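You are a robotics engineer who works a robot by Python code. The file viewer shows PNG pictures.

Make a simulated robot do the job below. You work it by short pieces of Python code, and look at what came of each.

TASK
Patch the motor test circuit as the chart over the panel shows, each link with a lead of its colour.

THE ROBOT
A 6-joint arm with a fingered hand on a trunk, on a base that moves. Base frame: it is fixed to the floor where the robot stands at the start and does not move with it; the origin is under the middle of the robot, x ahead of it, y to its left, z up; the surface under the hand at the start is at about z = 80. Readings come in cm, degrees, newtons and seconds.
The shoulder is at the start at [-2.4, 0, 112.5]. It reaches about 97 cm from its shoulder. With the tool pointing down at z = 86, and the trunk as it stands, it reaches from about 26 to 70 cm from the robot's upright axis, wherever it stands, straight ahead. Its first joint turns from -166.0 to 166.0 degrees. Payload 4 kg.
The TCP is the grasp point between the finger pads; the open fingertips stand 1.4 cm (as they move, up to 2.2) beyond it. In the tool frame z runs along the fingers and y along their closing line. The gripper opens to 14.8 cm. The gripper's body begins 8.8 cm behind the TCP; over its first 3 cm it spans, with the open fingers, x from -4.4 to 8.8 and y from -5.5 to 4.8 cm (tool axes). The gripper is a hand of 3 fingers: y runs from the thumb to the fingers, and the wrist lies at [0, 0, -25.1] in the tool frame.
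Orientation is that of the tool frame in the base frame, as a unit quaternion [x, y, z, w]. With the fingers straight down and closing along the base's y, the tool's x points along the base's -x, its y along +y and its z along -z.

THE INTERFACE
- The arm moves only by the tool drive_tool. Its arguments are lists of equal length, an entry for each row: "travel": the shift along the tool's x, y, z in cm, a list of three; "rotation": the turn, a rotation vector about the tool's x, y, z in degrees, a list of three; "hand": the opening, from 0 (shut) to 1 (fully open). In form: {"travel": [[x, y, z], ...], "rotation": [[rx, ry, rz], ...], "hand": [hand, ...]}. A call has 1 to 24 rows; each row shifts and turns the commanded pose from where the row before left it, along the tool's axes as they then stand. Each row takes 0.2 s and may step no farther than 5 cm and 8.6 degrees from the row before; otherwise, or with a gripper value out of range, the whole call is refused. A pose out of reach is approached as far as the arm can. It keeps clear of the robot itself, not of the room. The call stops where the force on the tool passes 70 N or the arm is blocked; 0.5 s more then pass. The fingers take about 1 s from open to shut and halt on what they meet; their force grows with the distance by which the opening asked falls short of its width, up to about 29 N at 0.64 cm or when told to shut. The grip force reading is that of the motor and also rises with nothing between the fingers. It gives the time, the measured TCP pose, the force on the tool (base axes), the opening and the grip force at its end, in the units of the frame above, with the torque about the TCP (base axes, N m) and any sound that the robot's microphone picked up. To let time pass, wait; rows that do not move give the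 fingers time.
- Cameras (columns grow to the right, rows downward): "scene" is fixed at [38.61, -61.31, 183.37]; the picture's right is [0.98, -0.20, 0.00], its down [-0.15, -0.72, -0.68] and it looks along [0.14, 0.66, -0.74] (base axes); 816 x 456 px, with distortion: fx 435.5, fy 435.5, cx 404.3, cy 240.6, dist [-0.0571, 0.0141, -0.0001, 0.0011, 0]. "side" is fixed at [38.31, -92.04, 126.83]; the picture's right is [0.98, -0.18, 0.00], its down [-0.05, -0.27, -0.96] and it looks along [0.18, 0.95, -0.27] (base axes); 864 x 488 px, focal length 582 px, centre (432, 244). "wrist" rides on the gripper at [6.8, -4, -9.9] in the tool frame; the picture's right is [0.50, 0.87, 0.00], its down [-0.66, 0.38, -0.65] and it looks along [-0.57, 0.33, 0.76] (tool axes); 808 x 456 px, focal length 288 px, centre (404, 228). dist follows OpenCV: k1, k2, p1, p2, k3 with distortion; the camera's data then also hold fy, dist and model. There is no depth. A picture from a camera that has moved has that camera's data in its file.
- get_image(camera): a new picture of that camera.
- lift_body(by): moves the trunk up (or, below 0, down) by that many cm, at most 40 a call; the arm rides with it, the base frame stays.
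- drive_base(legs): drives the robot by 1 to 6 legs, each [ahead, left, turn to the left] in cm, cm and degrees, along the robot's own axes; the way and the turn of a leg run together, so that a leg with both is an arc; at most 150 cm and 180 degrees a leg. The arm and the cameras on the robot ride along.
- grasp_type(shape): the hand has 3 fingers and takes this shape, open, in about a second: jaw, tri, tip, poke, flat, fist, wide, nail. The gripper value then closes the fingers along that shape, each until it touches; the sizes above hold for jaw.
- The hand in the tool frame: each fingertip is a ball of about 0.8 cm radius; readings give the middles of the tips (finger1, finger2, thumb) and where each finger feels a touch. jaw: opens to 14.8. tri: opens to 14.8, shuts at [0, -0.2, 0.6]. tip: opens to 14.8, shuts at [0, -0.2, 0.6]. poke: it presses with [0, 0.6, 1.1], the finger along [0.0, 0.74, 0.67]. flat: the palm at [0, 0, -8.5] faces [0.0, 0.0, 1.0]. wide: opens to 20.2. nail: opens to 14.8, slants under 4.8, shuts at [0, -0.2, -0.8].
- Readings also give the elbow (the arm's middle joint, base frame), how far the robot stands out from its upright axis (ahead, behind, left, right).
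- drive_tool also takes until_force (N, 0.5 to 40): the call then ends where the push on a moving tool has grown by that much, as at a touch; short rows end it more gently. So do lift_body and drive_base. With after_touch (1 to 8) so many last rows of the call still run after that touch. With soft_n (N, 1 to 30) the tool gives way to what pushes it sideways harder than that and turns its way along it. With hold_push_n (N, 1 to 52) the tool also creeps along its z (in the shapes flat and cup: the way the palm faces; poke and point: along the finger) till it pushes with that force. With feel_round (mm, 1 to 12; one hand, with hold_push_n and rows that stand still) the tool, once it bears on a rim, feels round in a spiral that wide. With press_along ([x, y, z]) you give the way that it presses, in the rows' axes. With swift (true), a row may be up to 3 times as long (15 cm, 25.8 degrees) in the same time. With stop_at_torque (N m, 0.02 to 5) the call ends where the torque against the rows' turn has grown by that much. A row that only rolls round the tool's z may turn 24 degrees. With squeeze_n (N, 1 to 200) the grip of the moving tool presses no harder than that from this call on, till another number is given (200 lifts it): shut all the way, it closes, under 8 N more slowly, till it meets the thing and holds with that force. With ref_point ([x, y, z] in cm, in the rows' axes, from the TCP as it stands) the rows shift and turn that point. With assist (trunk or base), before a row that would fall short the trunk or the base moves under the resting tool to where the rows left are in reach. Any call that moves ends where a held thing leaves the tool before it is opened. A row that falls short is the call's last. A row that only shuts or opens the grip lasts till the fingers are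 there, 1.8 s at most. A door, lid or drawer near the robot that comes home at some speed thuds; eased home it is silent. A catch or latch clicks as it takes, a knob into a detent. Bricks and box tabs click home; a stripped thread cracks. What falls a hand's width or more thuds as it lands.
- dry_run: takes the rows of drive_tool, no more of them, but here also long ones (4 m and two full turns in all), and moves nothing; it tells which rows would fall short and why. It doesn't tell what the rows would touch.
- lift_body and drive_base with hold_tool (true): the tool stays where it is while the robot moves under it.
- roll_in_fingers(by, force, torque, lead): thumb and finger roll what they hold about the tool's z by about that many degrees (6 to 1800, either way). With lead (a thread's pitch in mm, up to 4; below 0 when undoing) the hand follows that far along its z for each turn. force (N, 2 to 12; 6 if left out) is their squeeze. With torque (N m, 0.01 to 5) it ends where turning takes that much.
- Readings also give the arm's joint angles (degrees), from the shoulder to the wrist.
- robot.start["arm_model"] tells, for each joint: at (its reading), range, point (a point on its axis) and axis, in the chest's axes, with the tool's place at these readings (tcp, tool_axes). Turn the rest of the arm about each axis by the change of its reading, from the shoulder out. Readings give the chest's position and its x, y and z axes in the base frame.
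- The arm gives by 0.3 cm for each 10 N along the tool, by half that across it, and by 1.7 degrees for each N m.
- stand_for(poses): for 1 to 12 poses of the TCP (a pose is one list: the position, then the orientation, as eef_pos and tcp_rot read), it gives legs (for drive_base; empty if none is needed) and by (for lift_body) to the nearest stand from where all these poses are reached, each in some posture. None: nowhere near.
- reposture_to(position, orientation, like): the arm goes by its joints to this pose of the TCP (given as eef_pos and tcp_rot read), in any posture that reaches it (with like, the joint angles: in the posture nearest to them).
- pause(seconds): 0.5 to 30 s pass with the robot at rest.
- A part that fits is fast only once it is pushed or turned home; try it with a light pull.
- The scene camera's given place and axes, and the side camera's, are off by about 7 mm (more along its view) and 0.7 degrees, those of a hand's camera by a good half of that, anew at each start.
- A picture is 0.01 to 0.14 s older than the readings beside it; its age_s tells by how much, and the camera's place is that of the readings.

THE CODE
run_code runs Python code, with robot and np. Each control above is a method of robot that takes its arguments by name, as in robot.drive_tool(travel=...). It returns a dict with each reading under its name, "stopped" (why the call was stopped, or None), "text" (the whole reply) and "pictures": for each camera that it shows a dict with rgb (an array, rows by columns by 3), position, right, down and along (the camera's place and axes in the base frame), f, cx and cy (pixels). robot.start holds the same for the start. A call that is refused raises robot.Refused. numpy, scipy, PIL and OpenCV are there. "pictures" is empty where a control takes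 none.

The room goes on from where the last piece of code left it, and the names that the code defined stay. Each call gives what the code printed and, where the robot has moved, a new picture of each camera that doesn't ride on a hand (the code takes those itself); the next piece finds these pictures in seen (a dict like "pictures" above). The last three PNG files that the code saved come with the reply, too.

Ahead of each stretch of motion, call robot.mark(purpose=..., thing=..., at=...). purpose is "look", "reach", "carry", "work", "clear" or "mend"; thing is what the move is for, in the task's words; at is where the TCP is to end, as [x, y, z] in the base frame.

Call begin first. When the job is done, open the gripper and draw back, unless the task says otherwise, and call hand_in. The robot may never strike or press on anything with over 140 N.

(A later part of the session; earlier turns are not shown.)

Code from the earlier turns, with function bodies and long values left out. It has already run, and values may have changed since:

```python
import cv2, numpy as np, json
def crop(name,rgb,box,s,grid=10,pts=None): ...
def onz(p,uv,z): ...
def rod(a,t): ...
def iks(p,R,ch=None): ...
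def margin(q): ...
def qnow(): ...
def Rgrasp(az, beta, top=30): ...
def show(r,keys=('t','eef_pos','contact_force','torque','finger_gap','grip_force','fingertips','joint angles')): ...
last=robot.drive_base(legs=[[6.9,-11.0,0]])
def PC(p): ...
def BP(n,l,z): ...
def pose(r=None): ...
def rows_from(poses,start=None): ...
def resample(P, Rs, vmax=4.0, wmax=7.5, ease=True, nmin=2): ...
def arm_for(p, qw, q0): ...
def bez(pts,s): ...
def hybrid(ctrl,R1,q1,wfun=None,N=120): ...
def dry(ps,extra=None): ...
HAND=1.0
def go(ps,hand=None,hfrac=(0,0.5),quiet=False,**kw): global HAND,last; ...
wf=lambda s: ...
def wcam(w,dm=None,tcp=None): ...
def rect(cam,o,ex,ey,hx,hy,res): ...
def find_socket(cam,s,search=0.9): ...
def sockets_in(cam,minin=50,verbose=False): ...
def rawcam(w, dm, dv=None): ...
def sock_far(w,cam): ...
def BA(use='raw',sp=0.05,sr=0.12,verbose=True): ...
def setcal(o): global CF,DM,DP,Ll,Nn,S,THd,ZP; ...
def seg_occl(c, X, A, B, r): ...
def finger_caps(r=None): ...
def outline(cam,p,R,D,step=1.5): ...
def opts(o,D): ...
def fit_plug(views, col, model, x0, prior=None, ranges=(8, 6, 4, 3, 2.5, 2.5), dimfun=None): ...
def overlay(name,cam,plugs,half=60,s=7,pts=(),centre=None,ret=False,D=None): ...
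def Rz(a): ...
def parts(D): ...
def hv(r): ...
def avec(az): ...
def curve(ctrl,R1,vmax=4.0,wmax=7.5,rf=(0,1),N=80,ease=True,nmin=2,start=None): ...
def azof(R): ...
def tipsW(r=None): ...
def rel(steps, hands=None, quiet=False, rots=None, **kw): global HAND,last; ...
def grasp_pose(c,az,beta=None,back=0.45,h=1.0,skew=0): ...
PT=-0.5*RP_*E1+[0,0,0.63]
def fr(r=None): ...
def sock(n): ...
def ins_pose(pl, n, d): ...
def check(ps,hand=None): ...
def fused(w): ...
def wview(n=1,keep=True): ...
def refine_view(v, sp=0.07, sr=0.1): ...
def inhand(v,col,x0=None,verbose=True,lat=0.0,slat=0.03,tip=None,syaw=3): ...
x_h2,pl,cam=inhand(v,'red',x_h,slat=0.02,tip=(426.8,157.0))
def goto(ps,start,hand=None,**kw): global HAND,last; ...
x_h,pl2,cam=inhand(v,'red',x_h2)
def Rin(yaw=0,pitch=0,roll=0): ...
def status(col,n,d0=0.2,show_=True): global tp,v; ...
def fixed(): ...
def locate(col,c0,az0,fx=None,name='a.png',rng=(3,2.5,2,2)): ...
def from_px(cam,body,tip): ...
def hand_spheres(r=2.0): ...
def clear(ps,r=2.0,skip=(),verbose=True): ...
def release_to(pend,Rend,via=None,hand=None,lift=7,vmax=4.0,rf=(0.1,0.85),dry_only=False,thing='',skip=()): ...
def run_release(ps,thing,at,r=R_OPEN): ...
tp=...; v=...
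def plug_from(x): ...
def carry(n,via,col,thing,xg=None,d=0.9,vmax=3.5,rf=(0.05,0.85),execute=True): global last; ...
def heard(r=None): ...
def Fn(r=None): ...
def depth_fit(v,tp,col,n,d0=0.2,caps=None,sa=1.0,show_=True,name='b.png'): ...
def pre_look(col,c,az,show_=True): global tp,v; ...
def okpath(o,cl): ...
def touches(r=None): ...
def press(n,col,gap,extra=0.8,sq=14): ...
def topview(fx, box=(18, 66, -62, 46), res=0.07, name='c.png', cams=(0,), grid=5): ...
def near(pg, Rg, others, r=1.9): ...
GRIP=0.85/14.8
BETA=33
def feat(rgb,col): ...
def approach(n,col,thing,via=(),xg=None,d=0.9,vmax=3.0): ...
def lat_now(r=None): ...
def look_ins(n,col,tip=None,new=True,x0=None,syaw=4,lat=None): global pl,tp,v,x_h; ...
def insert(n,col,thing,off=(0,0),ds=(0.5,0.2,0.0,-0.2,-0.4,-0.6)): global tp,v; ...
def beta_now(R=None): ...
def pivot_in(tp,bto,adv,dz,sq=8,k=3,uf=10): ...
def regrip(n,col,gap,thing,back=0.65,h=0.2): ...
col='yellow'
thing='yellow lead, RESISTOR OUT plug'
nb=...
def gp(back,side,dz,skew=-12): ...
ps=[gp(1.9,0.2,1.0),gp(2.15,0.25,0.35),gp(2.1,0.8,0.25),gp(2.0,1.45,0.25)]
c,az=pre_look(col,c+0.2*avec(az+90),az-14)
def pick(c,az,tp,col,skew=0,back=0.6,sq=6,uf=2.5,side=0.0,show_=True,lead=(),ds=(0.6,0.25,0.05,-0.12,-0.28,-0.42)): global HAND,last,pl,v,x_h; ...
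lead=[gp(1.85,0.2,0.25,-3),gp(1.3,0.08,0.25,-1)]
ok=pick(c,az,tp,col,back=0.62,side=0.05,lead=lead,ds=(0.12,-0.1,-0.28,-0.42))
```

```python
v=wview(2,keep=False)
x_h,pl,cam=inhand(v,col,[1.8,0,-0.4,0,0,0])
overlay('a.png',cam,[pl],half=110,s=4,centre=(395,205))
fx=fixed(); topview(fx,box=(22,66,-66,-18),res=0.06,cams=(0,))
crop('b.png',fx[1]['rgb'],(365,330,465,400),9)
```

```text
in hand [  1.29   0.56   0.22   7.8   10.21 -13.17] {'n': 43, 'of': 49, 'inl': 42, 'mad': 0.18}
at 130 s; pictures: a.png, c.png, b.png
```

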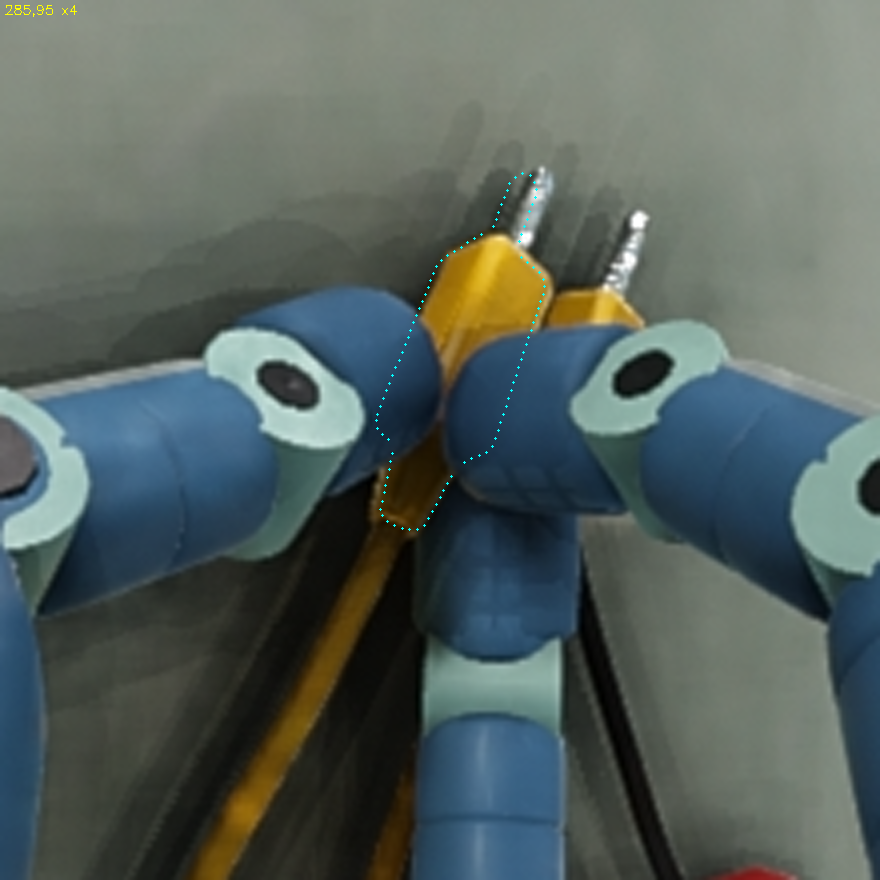

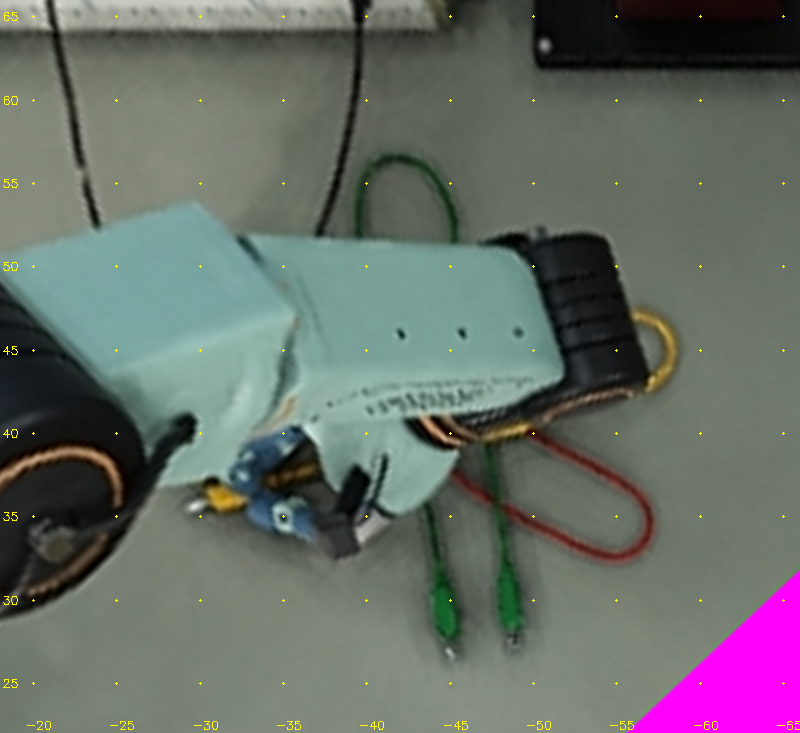

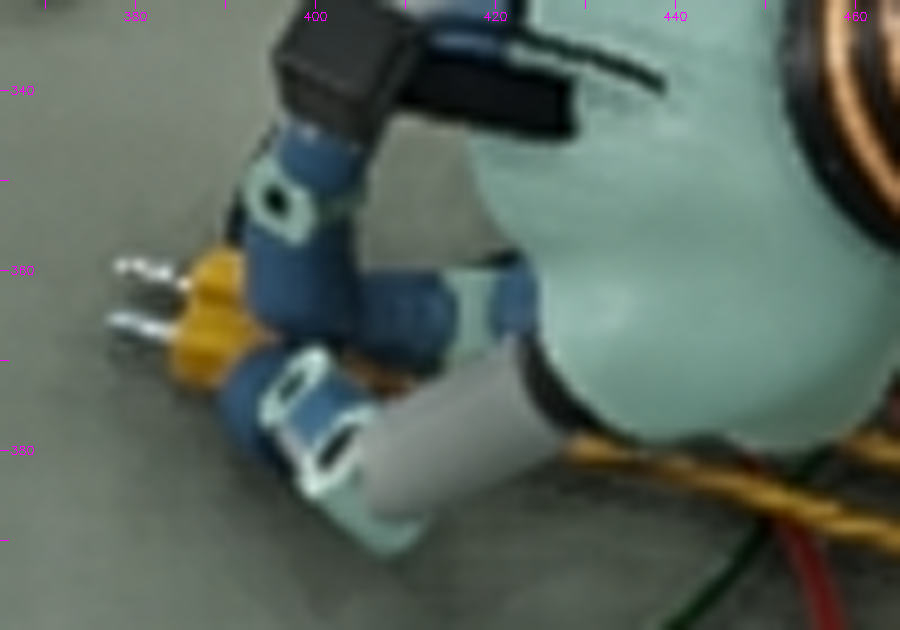

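```python
v['sock']=sockets_in(wcam(v)); tp=refine_view(v); cam=wcam(v,tcp=tp)
pw=tp[0]+tp[1]@PT; print('pinch',PC(pw))
for nm,t,b in (('own',(285+542/4,95+170/4),(285+522/4,95+245/4)),('nb',(285+641/4,95+215/4),(285+617/4,95+292/4))):
    for z in (80.6,80.8):
        T=onz(cam,t,z); B=onz(cam,b,z); print(nm,z,PC(T),PC(B),np.degrees(np.arctan2(*(T-B)[1::-1])),np.linalg.norm(T-B), (T-pw)@Rz(az))
print(onz(fx[1],(377,365.5),80.6),onz(fx[1],(378,359.3),80.6))
```

```text
view shift [ 0.1  -0.06 -0.01 -0.04  0.01 -0.06] res px 0.15
pinch [ 36.67 -33.85  80.94]
own 80.6 [ 35.32 -29.34  80.6 ] [ 35.87 -30.33  80.6 ] 153.48339225506828 1.1311401801792482 [ 4.63  0.85 -0.34]
own 80.8 [ 35.23 -29.57  80.8 ] [ 35.77 -30.54  80.8 ] 153.48339225506828 1.1091679624169193 [ 4.41  0.97 -0.14]
nb 80.6 [ 37.   -27.74  80.6 ] [ 37.54 -28.96  80.6 ] 148.6256456498938 1.3371450489221575 [ 6.04 -0.98 -0.34]
nb 80.8 [ 36.87 -28.    80.8 ] [ 37.41 -29.2   80.8 ] 148.6256456498938 1.3111712194096323 [ 5.79 -0.83 -0.14]
[45.73 -3.85 80.6 ] [46.12 -1.64 80.6 ]
at 130 s; pictures: none, as the robot has not moved
```

```python
L=avec(az+90); p0=pose()[0]
robot.mark(purpose='mend',thing=thing,at=(p0+3*L+0.5*avec(az)).tolist())
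rel([0.6*L+[0,0,0.4],1.6*L+0.3*avec(az),0.8*L+0.2*avec(az)-[0,0,0.25],[0,0,0.2],[0,0,0.6]],[GRIP,GRIP,GRIP,hv(1.7),hv(1.95)])
cg=np.r_[(pw+3*L+1.9*avec(az))[:2],ZP]
c,az=pre_look(col,cg,140)
```

```text
stopped: None | t=131.8 eef_pos=[46.79, -8.79, 82.85] contact_force=[0.4, -0.8, -0.1] torque=[0.01, -0.02, 0.0] finger_gap=2.32 grip_force=0.1 fingertips=[[1.7, 0.95, 0.51], [-1.71, 1.02, 0.61], [0.02, -2.08, 0.69]] joint angles=[13.2, 59.6, 0.0, 80.6, -149.2, -85.1, 77.3]
    ["joints allow a turn about the tool's z of: [90.0, -250.0]"]
view shift [ 0.02 -0.02  0.   -0.03  0.   -0.02] res px 0.09
wrist fit [ 45.57  -7.77 145.92] {'n': 76, 'of': 80, 'inl': 65, 'mad': 0.31} moved by [-0.32 -0.17] 5.9
at 132 s; pictures: scene, side, b.png
```

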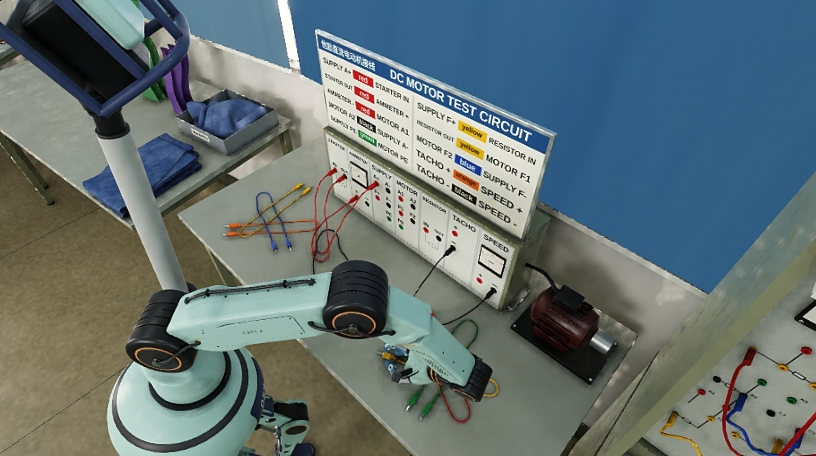

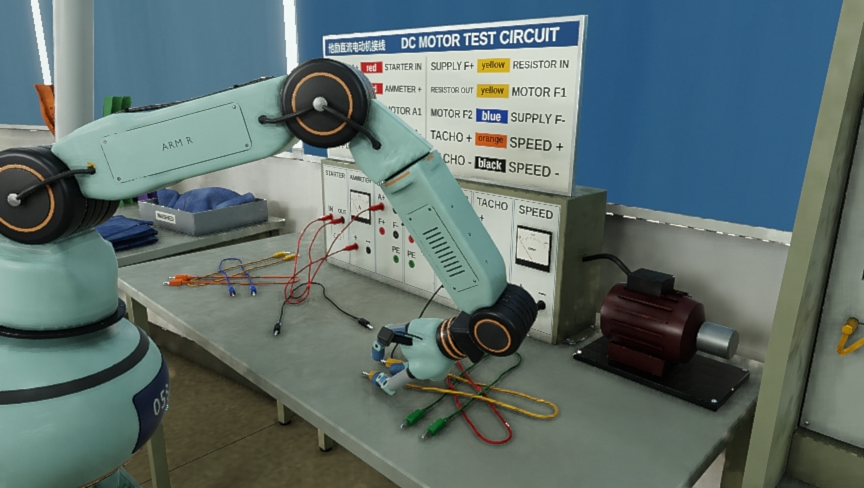

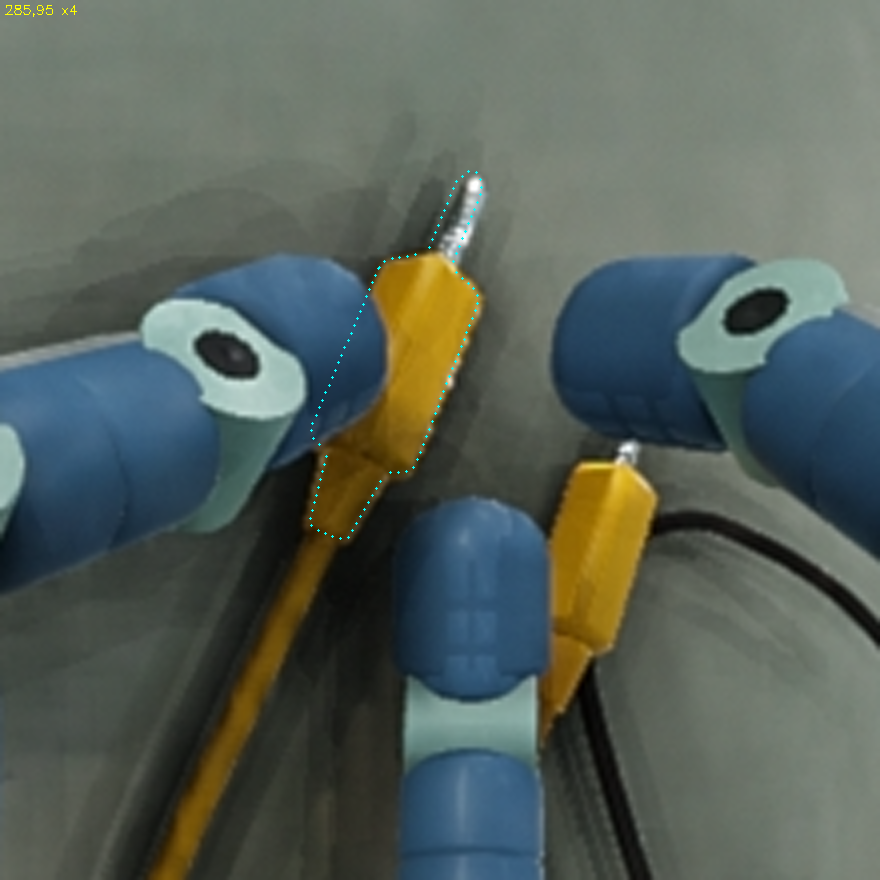

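```python
lead=[gp(1.1,0.0,0.95,-8),gp(0.7,0.0,0.85,-2)]
o=check(lead+[gp(0.62,0,0,0)])
if o[:,7].min()>2:
    ok=pick(c,az,tp,col,back=0.62,lead=lead,ds=(0.4,0.1,-0.1,-0.28,-0.42)); print(ok)
```

```text
rows 3 end [   8.   63.   74. -158.  -90.   74.] max err 0.01 min margin 6.0 min|j6| 88.0 max step 4.0
stopped: None | t=134.6 eef_pos=[46.17, -8.11, 81.71] contact_force=[0.4, 0.1, 0.3] torque=[-0.01, -0.02, 0.01] finger_gap=1.35 grip_force=3.0 fingertips=[[0.99, 0.59, 0.37], [-1.14, 0.72, 0.52], [-0.03, -1.24, 0.58]] joint angles=[8.2, 63.4, 0.0, 73.4, -158.0, -90.5, 74.0]
    ['mean force: [0.12, -0.4, 1.37]', 'touch: [-, [-0.91, 0.29, 0.6], [-0.31, -0.92, 0.72]]', "joints allow a turn about the tool's z of: [90.0, -240.0]", 'a touch in row 7; it went on from row 8']
TCP over plan -0.27 tips z [82.48 80.9  80.85] r [1.15 1.35 1.24] [None, [-0.91, 0.29, 0.6], [-0.31, -0.92, 0.72]]
in hand [ 0.64  0.    0.02  4.02 -2.81 -8.29] {'n': 29, 'of': 33, 'inl': 26, 'mad': 0.17}
True
at 135 s; pictures: scene, side, a.png
```

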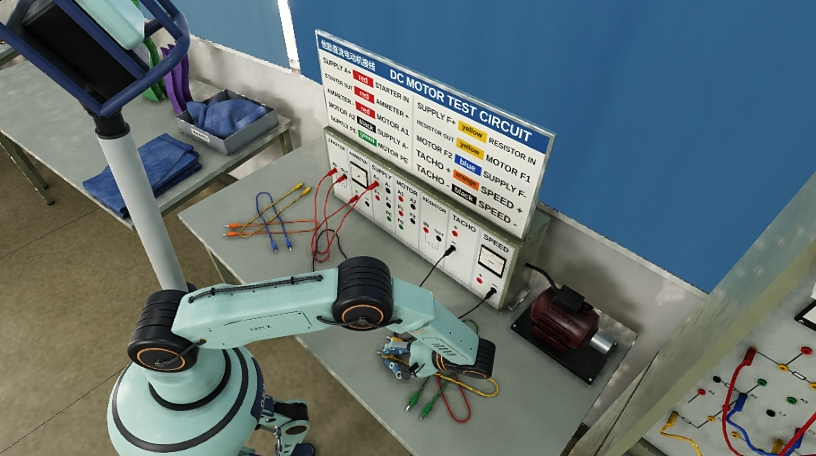

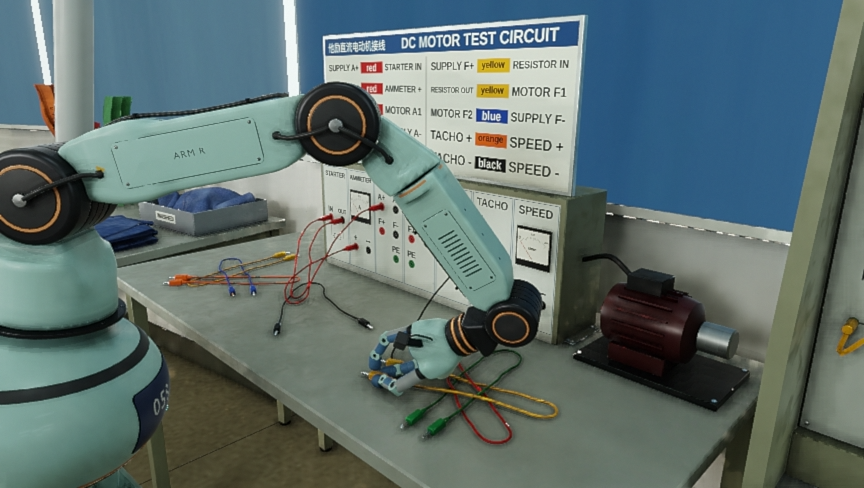

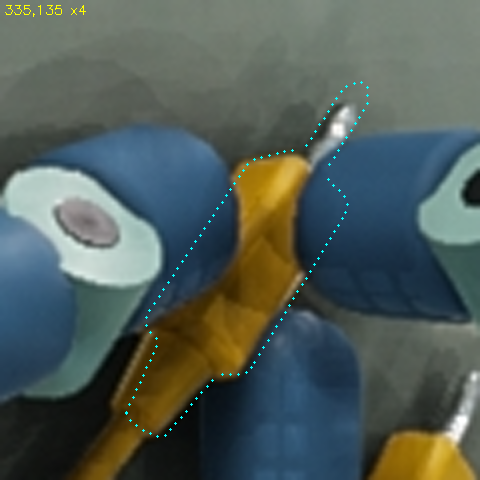

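```python
ok=carry('R_OUT',[BP(40,-22,95)],col,thing,xg=[0.6,0,-0.2,1,-5,0],vmax=3)
if ok: look_ins('R_OUT',col)
```

```text
rows 20 end [-22.  32. 117. -16. -28.  64.] max err 0.01 min margin 6.0 min|j6| 28.0 max step 15.0
clearance {'panel': 2.4, 'table': 2.3, 'plugs': 2.1} {'panel': (18, np.int64(0)), 'table': (0, np.int64(10)), 'plugs': (18, ('T-', 12))}
stopped: None | t=139.0 eef_pos=[61.78, 16.3, 93.79] contact_force=[-0.4, -0.1, -0.4] torque=[-0.03, -0.02, 0.01] finger_gap=1.3 grip_force=3.2 fingertips=[[0.74, 0.38, 0.37], [-1.14, 0.72, 0.52], [0.0, -1.33, 0.5]] joint angles=[-22.0, 31.8, 0.0, 116.8, -16.3, -27.3, 64.9]
    ['touch: [-, [-0.89, 0.33, 0.51], [-0.26, -0.76, 0.69]]', "joints allow a turn about the tool's z of: [100.0, -230.0]"]
(array([0.83, 1.35, 1.33]), array([0.37, 0.52, 0.5 ]))
['R_IN', 'R_OUT', 'T+', 'SP+']
view shift [-0.06  0.1   0.06  0.05  0.03 -0.01] res px 0.18
lat -0.04 in hand [ 0.68 -0.01  0.01  2.25 -9.9  -1.98] axis height at pinch -0.11 {'n': 28, 'of': 31, 'inl': 27, 'mad': 0.11}
tip - socket (n,l,z) [-0.76  0.11  0.44] axis [1.   0.02 0.08] tip px [432.09 157.24]
at 139 s; pictures: scene, side, b.png
```

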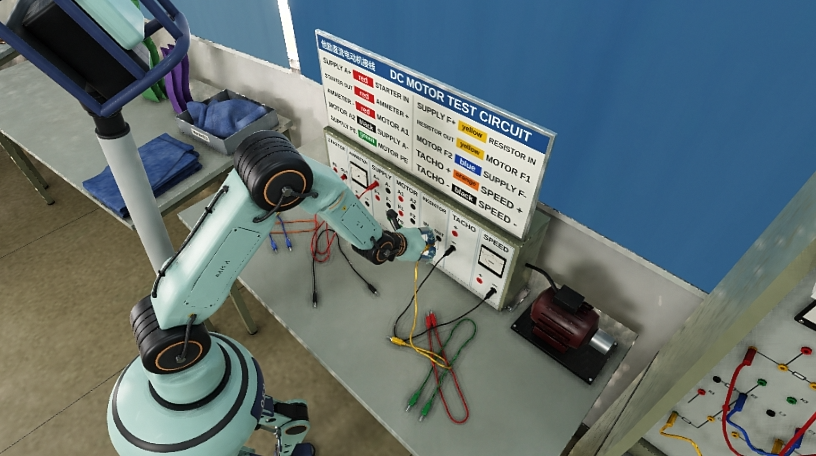

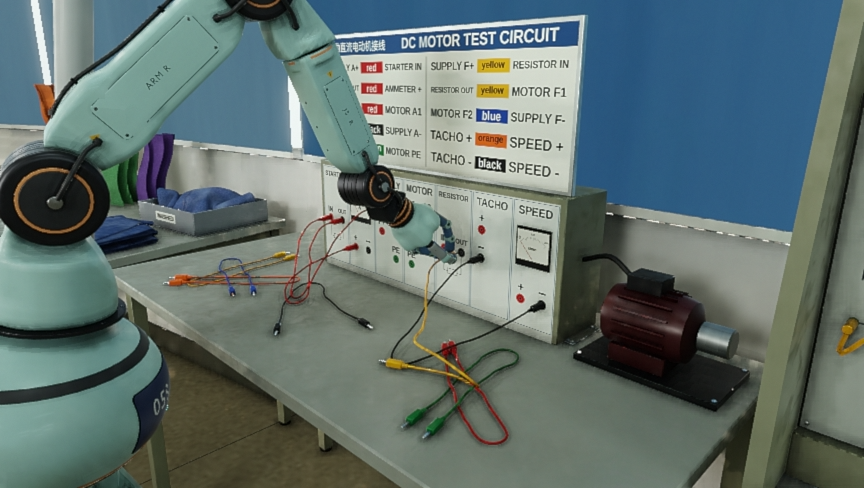

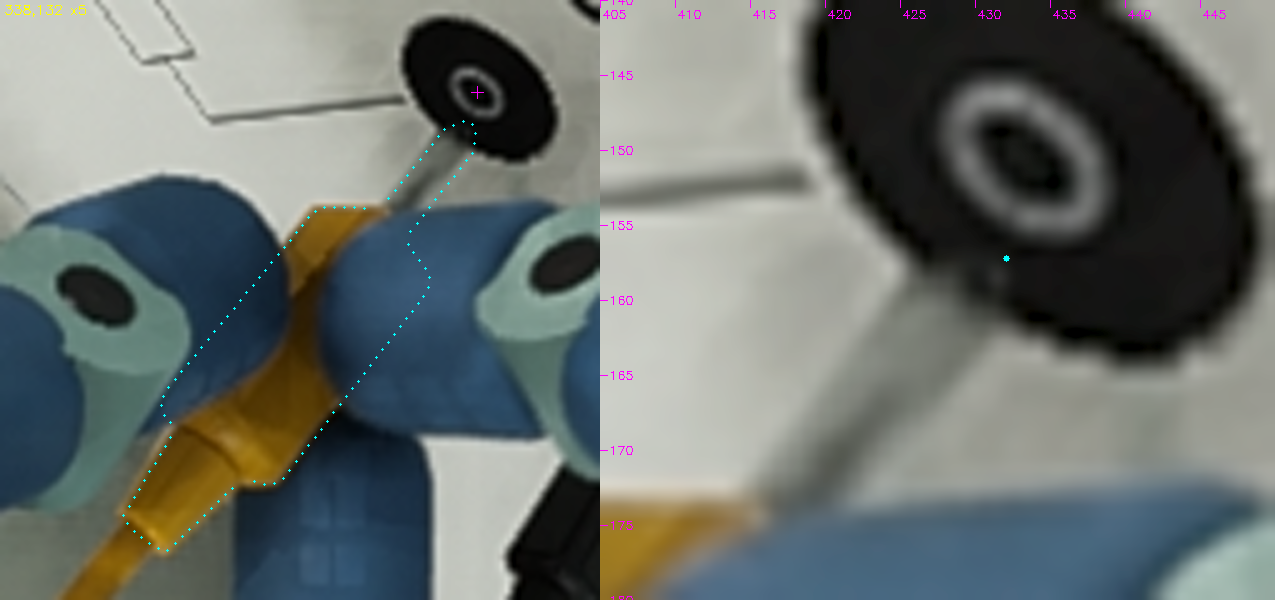

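```python
look_ins('R_OUT',col,tip=(431.2,156.6),new=False,x0=x_h)
ok,x=insert('R_OUT',col,thing)
if ok: press('R_OUT',col,x[0])
```

```text
lat -0.04 in hand [  0.67  -0.01  -0.02   2.99 -10.06  -3.98] axis height at pinch -0.14 {'n': 28, 'of': 32, 'inl': 26, 'mad': 0.11}
tip - socket (n,l,z) [-0.77  0.15  0.42] axis [1.   0.03 0.08] tip px [431.34 156.77]
stopped: None | t=141.1 eef_pos=[62.7, 17.02, 93.79] contact_force=[-1.9, -1.3, 0.2] torque=[0.01, 0.03, 0.03] finger_gap=1.3 grip_force=4.7 fingertips=[[0.77, 0.53, 0.44], [-1.19, 0.76, 0.6], [0.0, -1.33, 0.5]] joint angles=[-23.5, 32.1, 0.0, 112.1, -12.2, -18.3, 63.3]
    ['touch: [-, [-1.06, 0.25, 0.49], [-0.34, -0.76, 0.62]]', "joints allow a turn about the tool's z of: [110.0, -230.0]"]
view shift [ 0.02 -0.03  0.01  0.   -0.   -0.  ] res px 0.03
gap, yaw, pitch, roll, dl, dz [ 1.2   0.91 -0.09  2.45 -0.01  0.02] {'n': 28, 'of': 32, 'inl': 26, 'mad': 0.14}
by the hole: centre [ 0.72 -0.04 -0.13] axis at pinch (left,up) [-0.09 -0.26] yaw,pitch [ 3.7 -9.8] lat reading -0.07
entered [-2.3   0.01  0.2 ]
stopped: None | t=143.1 eef_pos=[63.87, 17.84, 93.81] contact_force=[-12.6, -6.3, 4.2] torque=[0.03, 0.05, 0.01] finger_gap=1.23 grip_force=13.5 fingertips=[[0.31, 0.17, 0.05], [-1.07, 0.57, 0.45], [0.02, -1.17, 0.49]] joint angles=[-23.9, 33.3, 0.0, 109.0, -12.6, -16.3, 64.1]
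    ['touch: [[-0.05, -0.02, 0.79], [-0.96, 0.23, 0.59], [-0.12, -0.83, 0.51]]', "joints allow a turn about the tool's z of: [110.0, -240.0]", 'heard: snap']
push [-13.95   1.96   4.2 ] snap True
pull [2.79 1.43 1.07] [] None
view shift [ 0.04  0.03  0.03  0.01 -0.   -0.01] res px 0.03
TCP-socket [-2.09  0.05  1.25] F(n,l,z) [2.77 1.37 0.2 ] r [0.44 1.31 1.17]
gap, yaw, pitch, roll, dl, dz [-0.06  1.2   0.49  0.67 -0.    0.01] {'n': 25, 'of': 35, 'inl': 24, 'mad': 0.03}
HOLDS
at 144 s; pictures: scene, side, b.png
```

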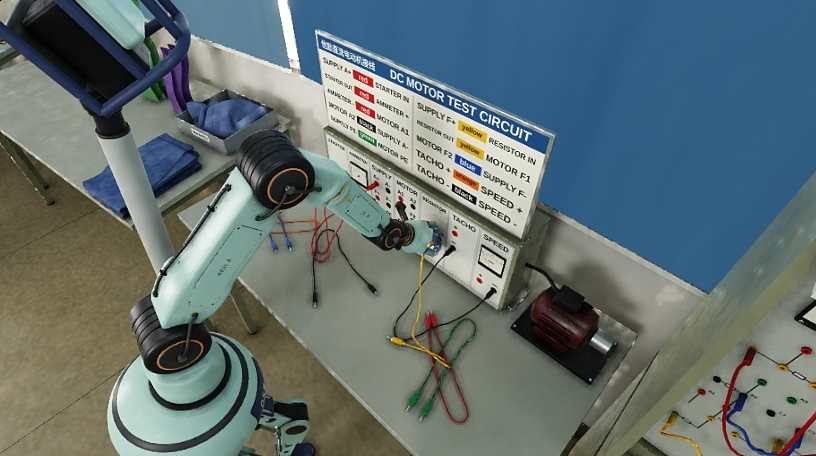

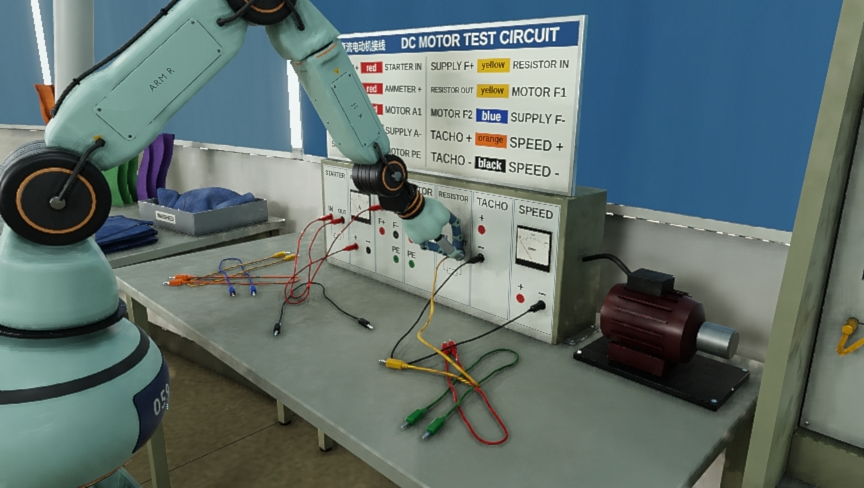

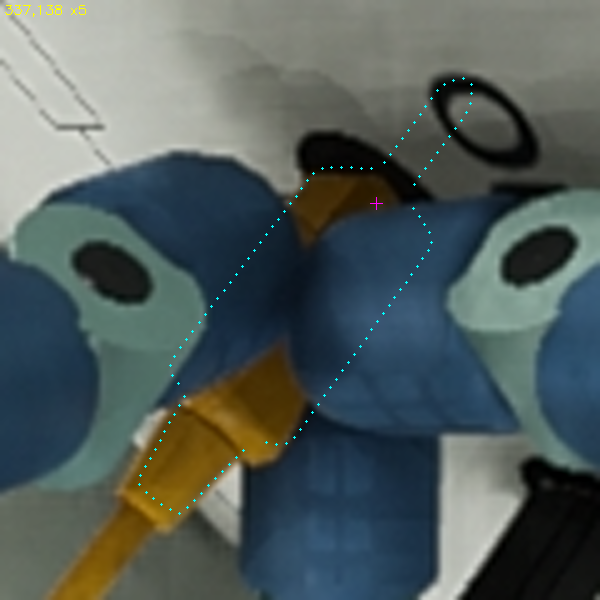

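```python
fx=fixed()
topview(fx,box=(22,66,-66,-18),res=0.05,cams=(0,))
crop('a.png',fx[1]['rgb'],(370,320,540,460),6)
crop('b.png',fx[0]['rgb'],(380,295,500,430),7)
```

```text
at 144 s; pictures: c.png, a.png, b.png
```

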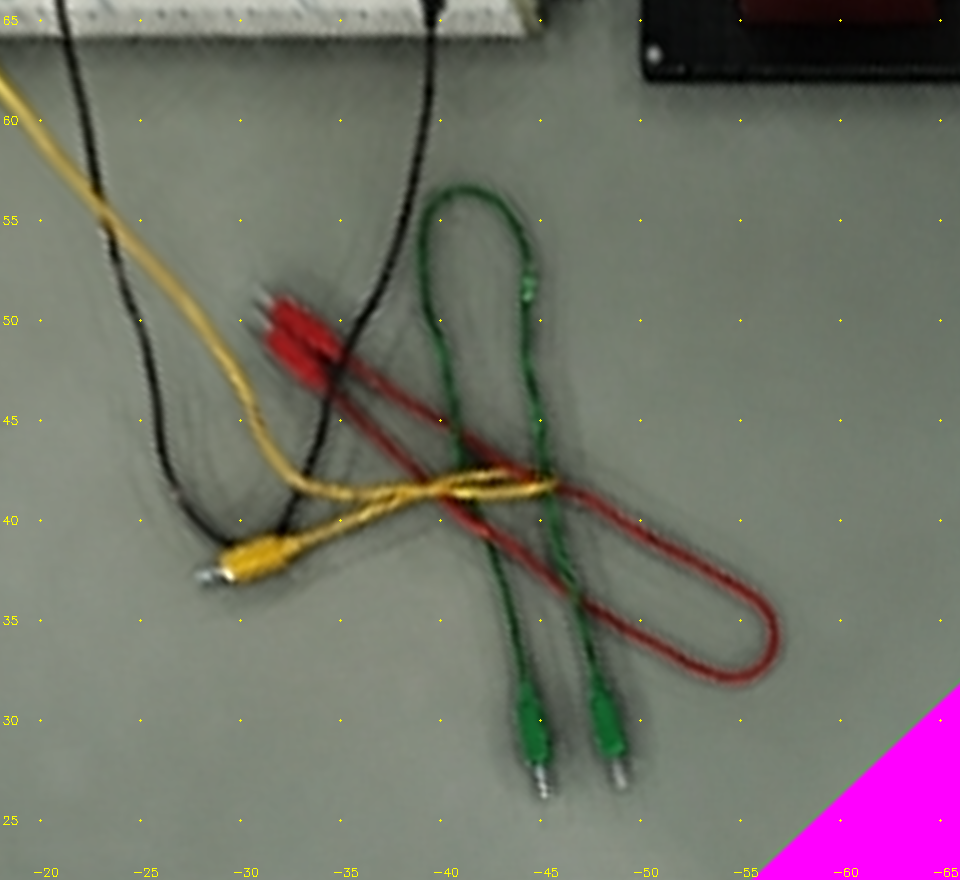

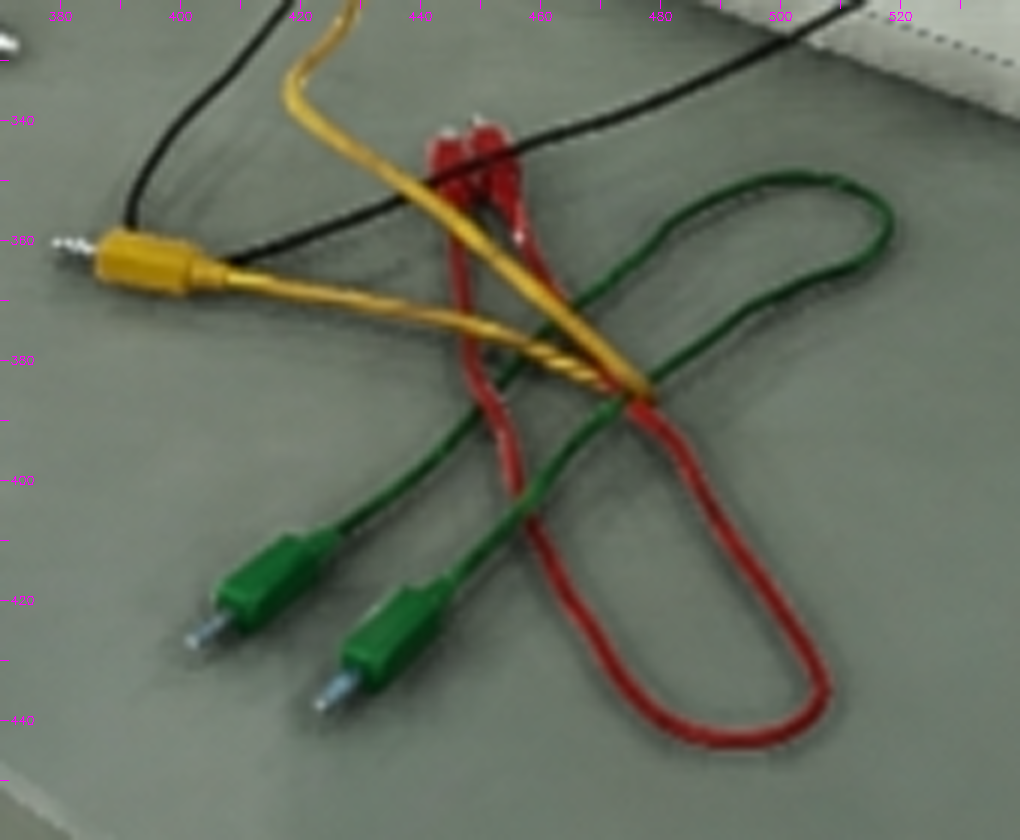

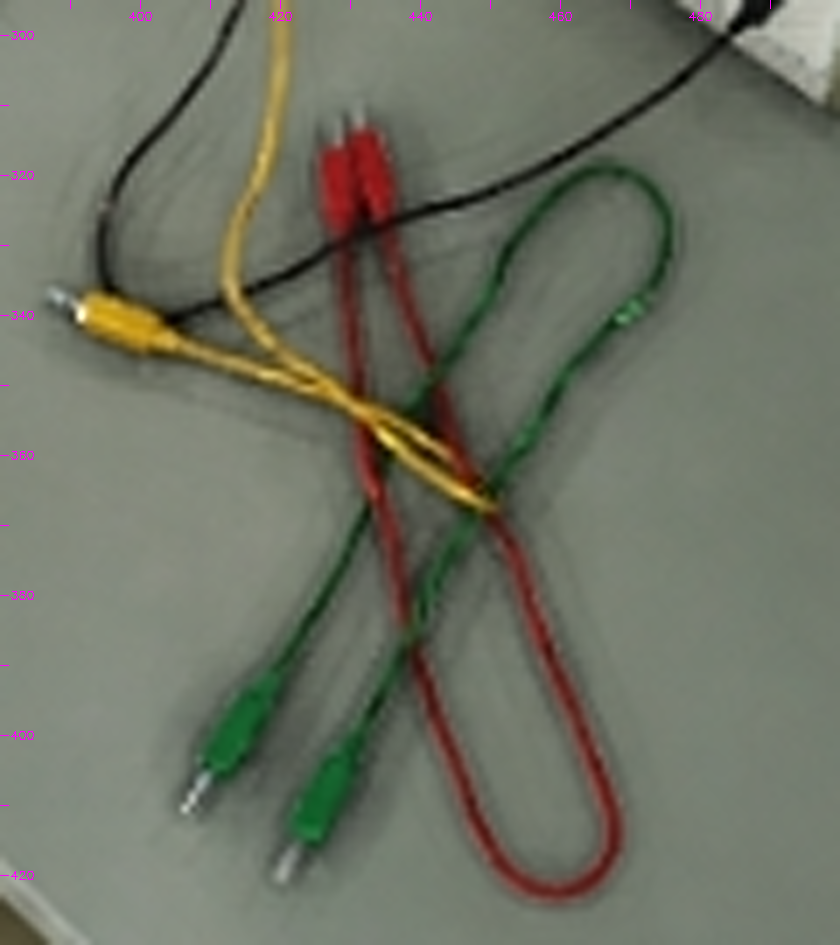

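```python
col='green'
Ga=locate(col,*from_px('scene',(413,399),(406.5,411)),fx,name='b.png')
Gb=locate(col,*from_px('scene',(426,409),(420,420)),fx,name='a.png')
c,az=Gb
for skew in (0,5,-5):
    pg,Rg=grasp_pose(c,az,back=0.62,skew=skew); print(skew,near(pg,Rg,[Ga],r=1.85),[(q.round(),round(margin(q))) for q in iks(pg,Rg)])
pg,Rg=grasp_pose(c,az,back=0.62); pre=pg+[0,0,1.5]-0.3*avec(az)
ps,o,cl=release_to(pre,Rg,via=[BP(40,-32,100),pre+[0,0,8]-1.5*avec(az)],lift=6,rf=(0.1,0.92))
print(np.round(o[:,:6]))
```

```text
plug at [ 49.47 -20.37  80.6 ] panel [ 29.19 -44.83  80.6 ] az -133.7 rel -168.2 {'n': 52, 'of': 52, 'inl': 52, 'mad': 0.37}
plug at [ 51.9  -23.09  80.6 ] panel [ 29.66 -48.45  80.6 ] az -130.9 rel -165.5 {'n': 51, 'of': 51, 'inl': 51, 'mad': 0.2}
0 [(np.float64(-0.22), 12)] [(array([ -4.,  65.,  67., 143., -88.,  33.]), 21), (array([  -4.,   65.,   67.,  -37.,   88., -147.]), 25)]
5 [(np.float64(-0.38), 12)] [(array([ -5.,  64.,  72., 140., -84.,  33.]), 24), (array([  -5.,   64.,   72.,  -40.,   84., -147.]), 25)]
-5 [(np.float64(-0.02), 12)] [(array([ -3.,  67.,  63., 146., -91.,  34.]), 18), (array([  -3.,   67.,   63.,  -34.,   91., -146.]), 24)]
rows 27 end [ -4.  64.  68. 143. -89.  33.] max err 0.01 min margin 20.0 min|j6| 17.0 max step 20.0
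clearance {'panel': 3.6, 'table': 1.5, 'plugs': 1.8} {'panel': (0, np.int64(0)), 'table': (23, np.int64(10)), 'plugs': (0, ('R_OUT', 20))}
[[-24.  33. 110. -12. -17.  63.]
 [-24.  32. 111. -12. -18.  63.]
 [-23.  29. 115. -13. -18.  64.]
 [-24.  26. 119.   3. -19.  52.]
 [-27.  25. 121.  24. -22.  39.]
 [-29.  24. 122.  40. -26.  30.]
 [-31.  23. 123.  53. -30.  25.]
 [-32.  23. 124.  63. -34.  21.]
 [-33.  24. 124.  71. -39.  20.]
 [-34.  24. 123.  78. -43.  19.]
 [-34.  25. 122.  84. -47.  19.]
 [-34.  26. 121.  90. -50.  20.]
 [-33.  28. 119.  95. -54.  21.]
 [-32.  29. 118. 100. -57.  21.]
 [-31.  31. 115. 104. -59.  22.]
 [-29.  33. 113. 108. -62.  23.]
 [-27.  35. 110. 112. -65.  24.]
 [-24.  37. 107. 116. -67.  25.]
 [-22.  40. 103. 120. -70.  26.]
 [-19.  42.  99. 123. -72.  27.]
 [-17.  45.  95. 127. -75.  27.]
 [-14.  48.  90. 131. -78.  28.]
 [-12.  52.  85. 134. -81.  29.]
 [ -9.  55.  79. 138. -84.  30.]
 [ -7.  58.  73. 141. -88.  31.]
 [ -5.  62.  69. 144. -90.  32.]
 [ -4.  64.  68. 143. -89.  33.]]
at 144 s; pictures: b.png, a.png
```

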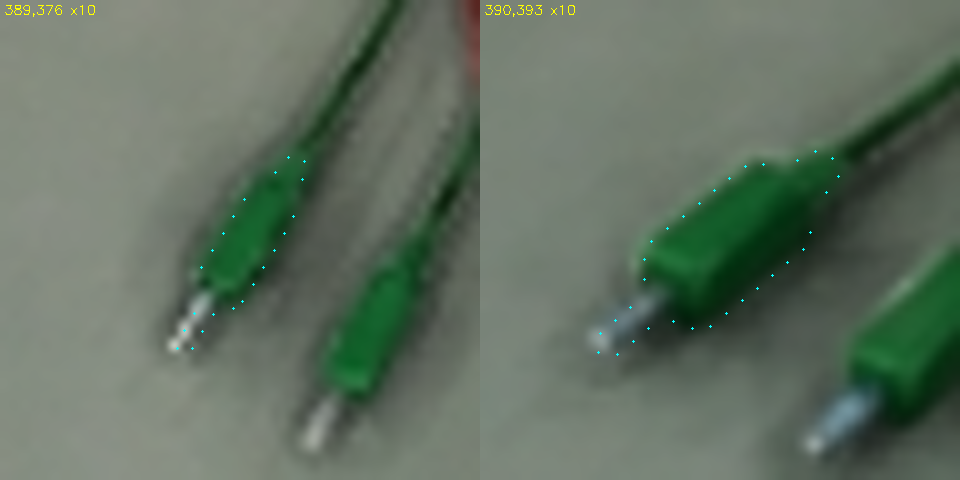

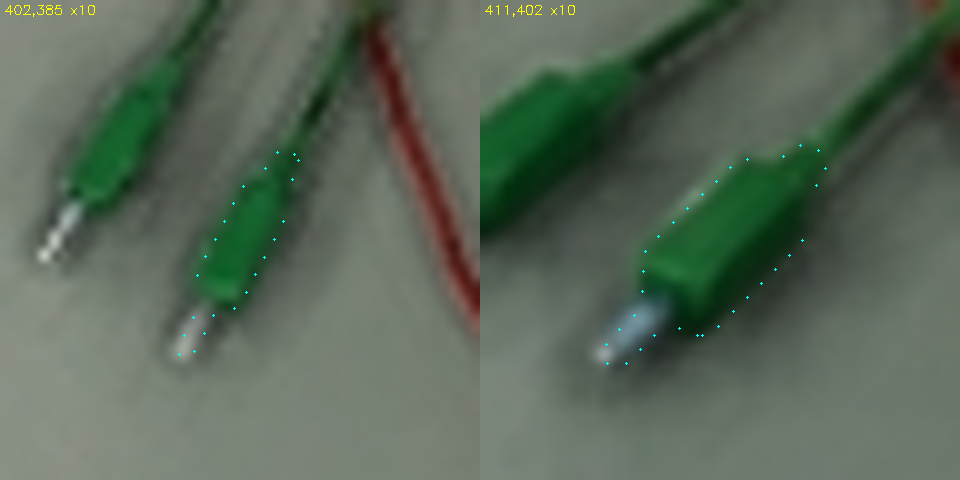

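```python
thing='green lead, MOTOR PE plug'
pg,Rg=grasp_pose(c,az,back=0.62,skew=-3); pre=pg+[0,0,1.5]-0.3*avec(az)
ps,o,cl=release_to(pre,Rg,via=[BP(40,-32,100),pre+[0,0,8]-1.5*avec(az)],lift=6,rf=(0.1,0.92))
if okpath(o,cl):
    run_release(ps,thing,pg,r=1.85); c,az=pre_look(col,c,az)
    def nb_look(col2,g,show_=True):
        cam=wcam(v,tcp=tp)
        x,info=fit_plug([(cam,finger_caps())],col2,lambda x:(np.r_[x[:2],ZP],Rz(x[2])),np.r_[g[0][:2],g[1]],ranges=(9,7,5,4,3,2.5)); nb=(np.r_[x[:2],ZP],x[2])
        print('nb',x,info,'in own frame',(nb[0]-c)@Rz(az),nb[1]-az)
        overlay('b.png',cam,[(c,Rz(az)),(nb[0],Rz(nb[1]))],half=110,s=4,centre=(395,205)); return nb
    nb=nb_look(col,(Ga[0]+c-Gb[0],Ga[1]))
    for skew,side in ((0,0),(0,0.15),(-3,0.15),(-6,0.15)):
        p_,R_=gp(0.62,side,0.1,skew); print(skew,side,near(p_,R_,[(c,az),nb],r=1.85))
```

```text
rows 27 end [ -3.  65.  65. 145. -91.  33.] max err 0.01 min margin 19.0 min|j6| 17.0 max step 21.0
clearance {'panel': 3.6, 'table': 1.5, 'plugs': 1.8} {'panel': (0, np.int64(0)), 'table': (23, np.int64(10)), 'plugs': (0, ('R_OUT', 20))}
stopped: None | t=151.0 eef_pos=[52.53, -22.29, 83.53] contact_force=[-0.7, -1.0, -0.4] torque=[0.0, -0.02, 0.01] finger_gap=2.0 grip_force=0.1 fingertips=[[1.59, 0.85, 0.64], [-1.57, 1.0, 0.62], [0.05, -1.8, 0.61]] joint angles=[-3.4, 64.9, 0.0, 65.2, 145.2, -90.9, 33.1]
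    ["joints allow a turn about the tool's z of: [140.0, -200.0]"]
wrist fit [  51.82  -23.14 -130.4 ] {'n': 38, 'of': 38, 'inl': 36, 'mad': 0.14} moved by [-0.08 -0.05] 0.5
nb [  49.42  -20.26 -136.12] {'n': 7, 'of': 18, 'inl': 7, 'mad': 0.05} in own frame [-0.63 -3.7   0.  ] -5.720336592385621
0 0 [(np.float64(0.17), 20), (np.float64(-0.23), 12)]
0 0.15 [(np.float64(0.02), 10), (np.float64(-0.08), 12)]
-3 0.15 [(np.float64(0.01), 10), (np.float64(0.01), 12)]
-6 0.15 [(np.float64(0.0), 10), (np.float64(0.12), 12)]
at 151 s; pictures: scene, side, b.png
```

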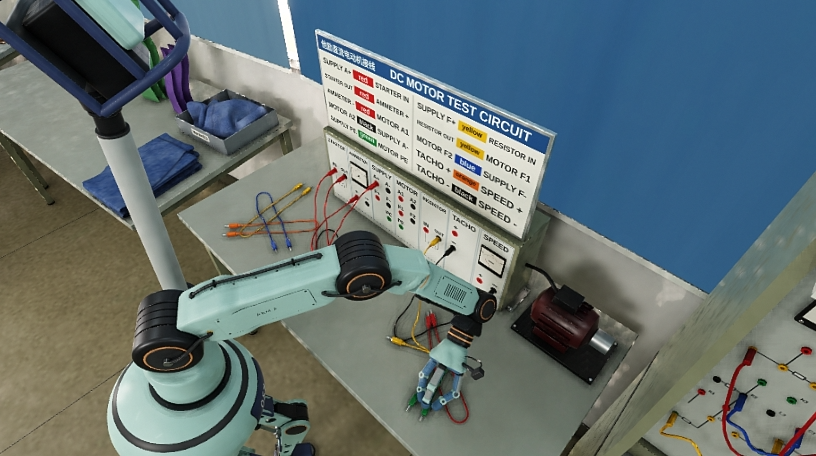

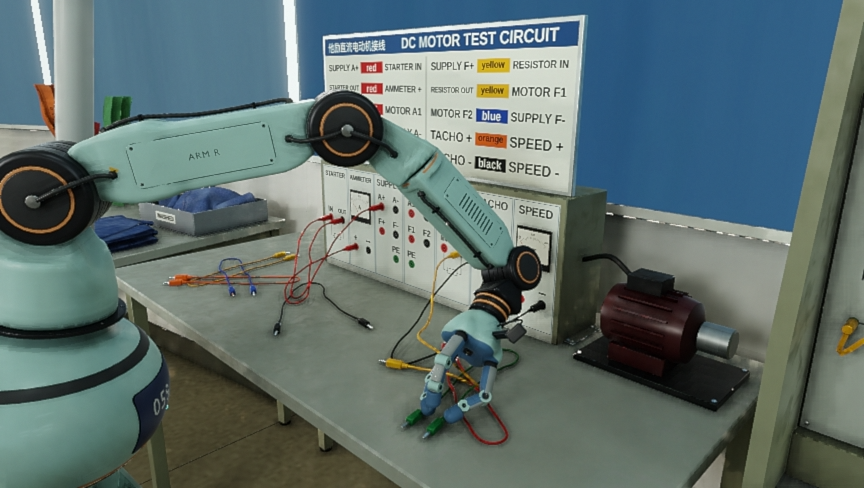

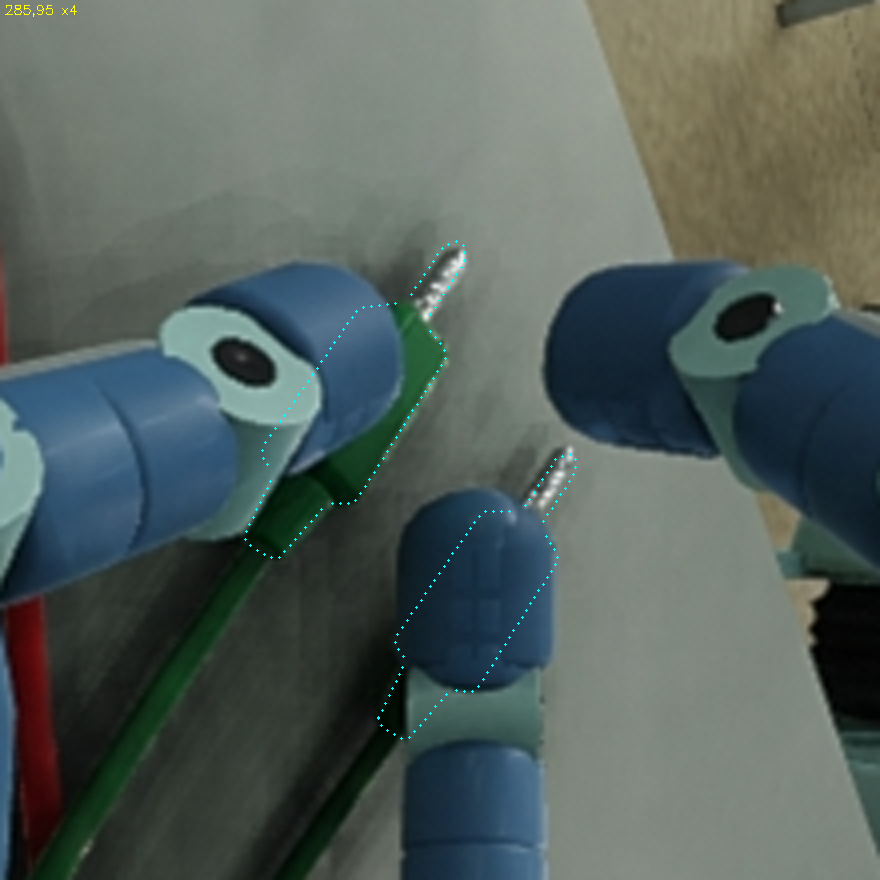

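```python
ok=pick(c,az,tp,col,back=0.62,skew=-4,side=0.1); print(ok)
```

```text
stopped: None | t=153.3 eef_pos=[52.4, -22.66, 82.53] contact_force=[-0.3, -0.2, 0.9] torque=[0.02, -0.01, -0.03] finger_gap=1.07 grip_force=3.5 fingertips=[[0.81, 0.49, 0.42], [-1.01, 0.64, 0.41], [0.07, -0.93, 0.41]] joint angles=[-3.1, 66.1, 0.0, 64.7, 145.0, -90.5, 33.6]
    ['mean force: [0.39, 0.17, 0.15]', 'touch: [-, [-1.02, 0.1, 1.14], [-0.58, -1.05, 0.96]]', "joints allow a turn about the tool's z of: [130.0, -200.0]", 'a touch in row 3; it went on from row 7']
TCP over plan 0.55 tips z [83.1  81.84 81.97] r [0.95 1.2  0.93] [None, [-1.02, 0.1, 1.14], [-0.58, -1.05, 0.96]]
in hand [ 0.6   0.   -0.46  0.25  3.92  0.05] {'n': 1, 'of': 11, 'inl': 1, 'mad': 0.02}
False
at 153 s; pictures: scene, side, a.png
```

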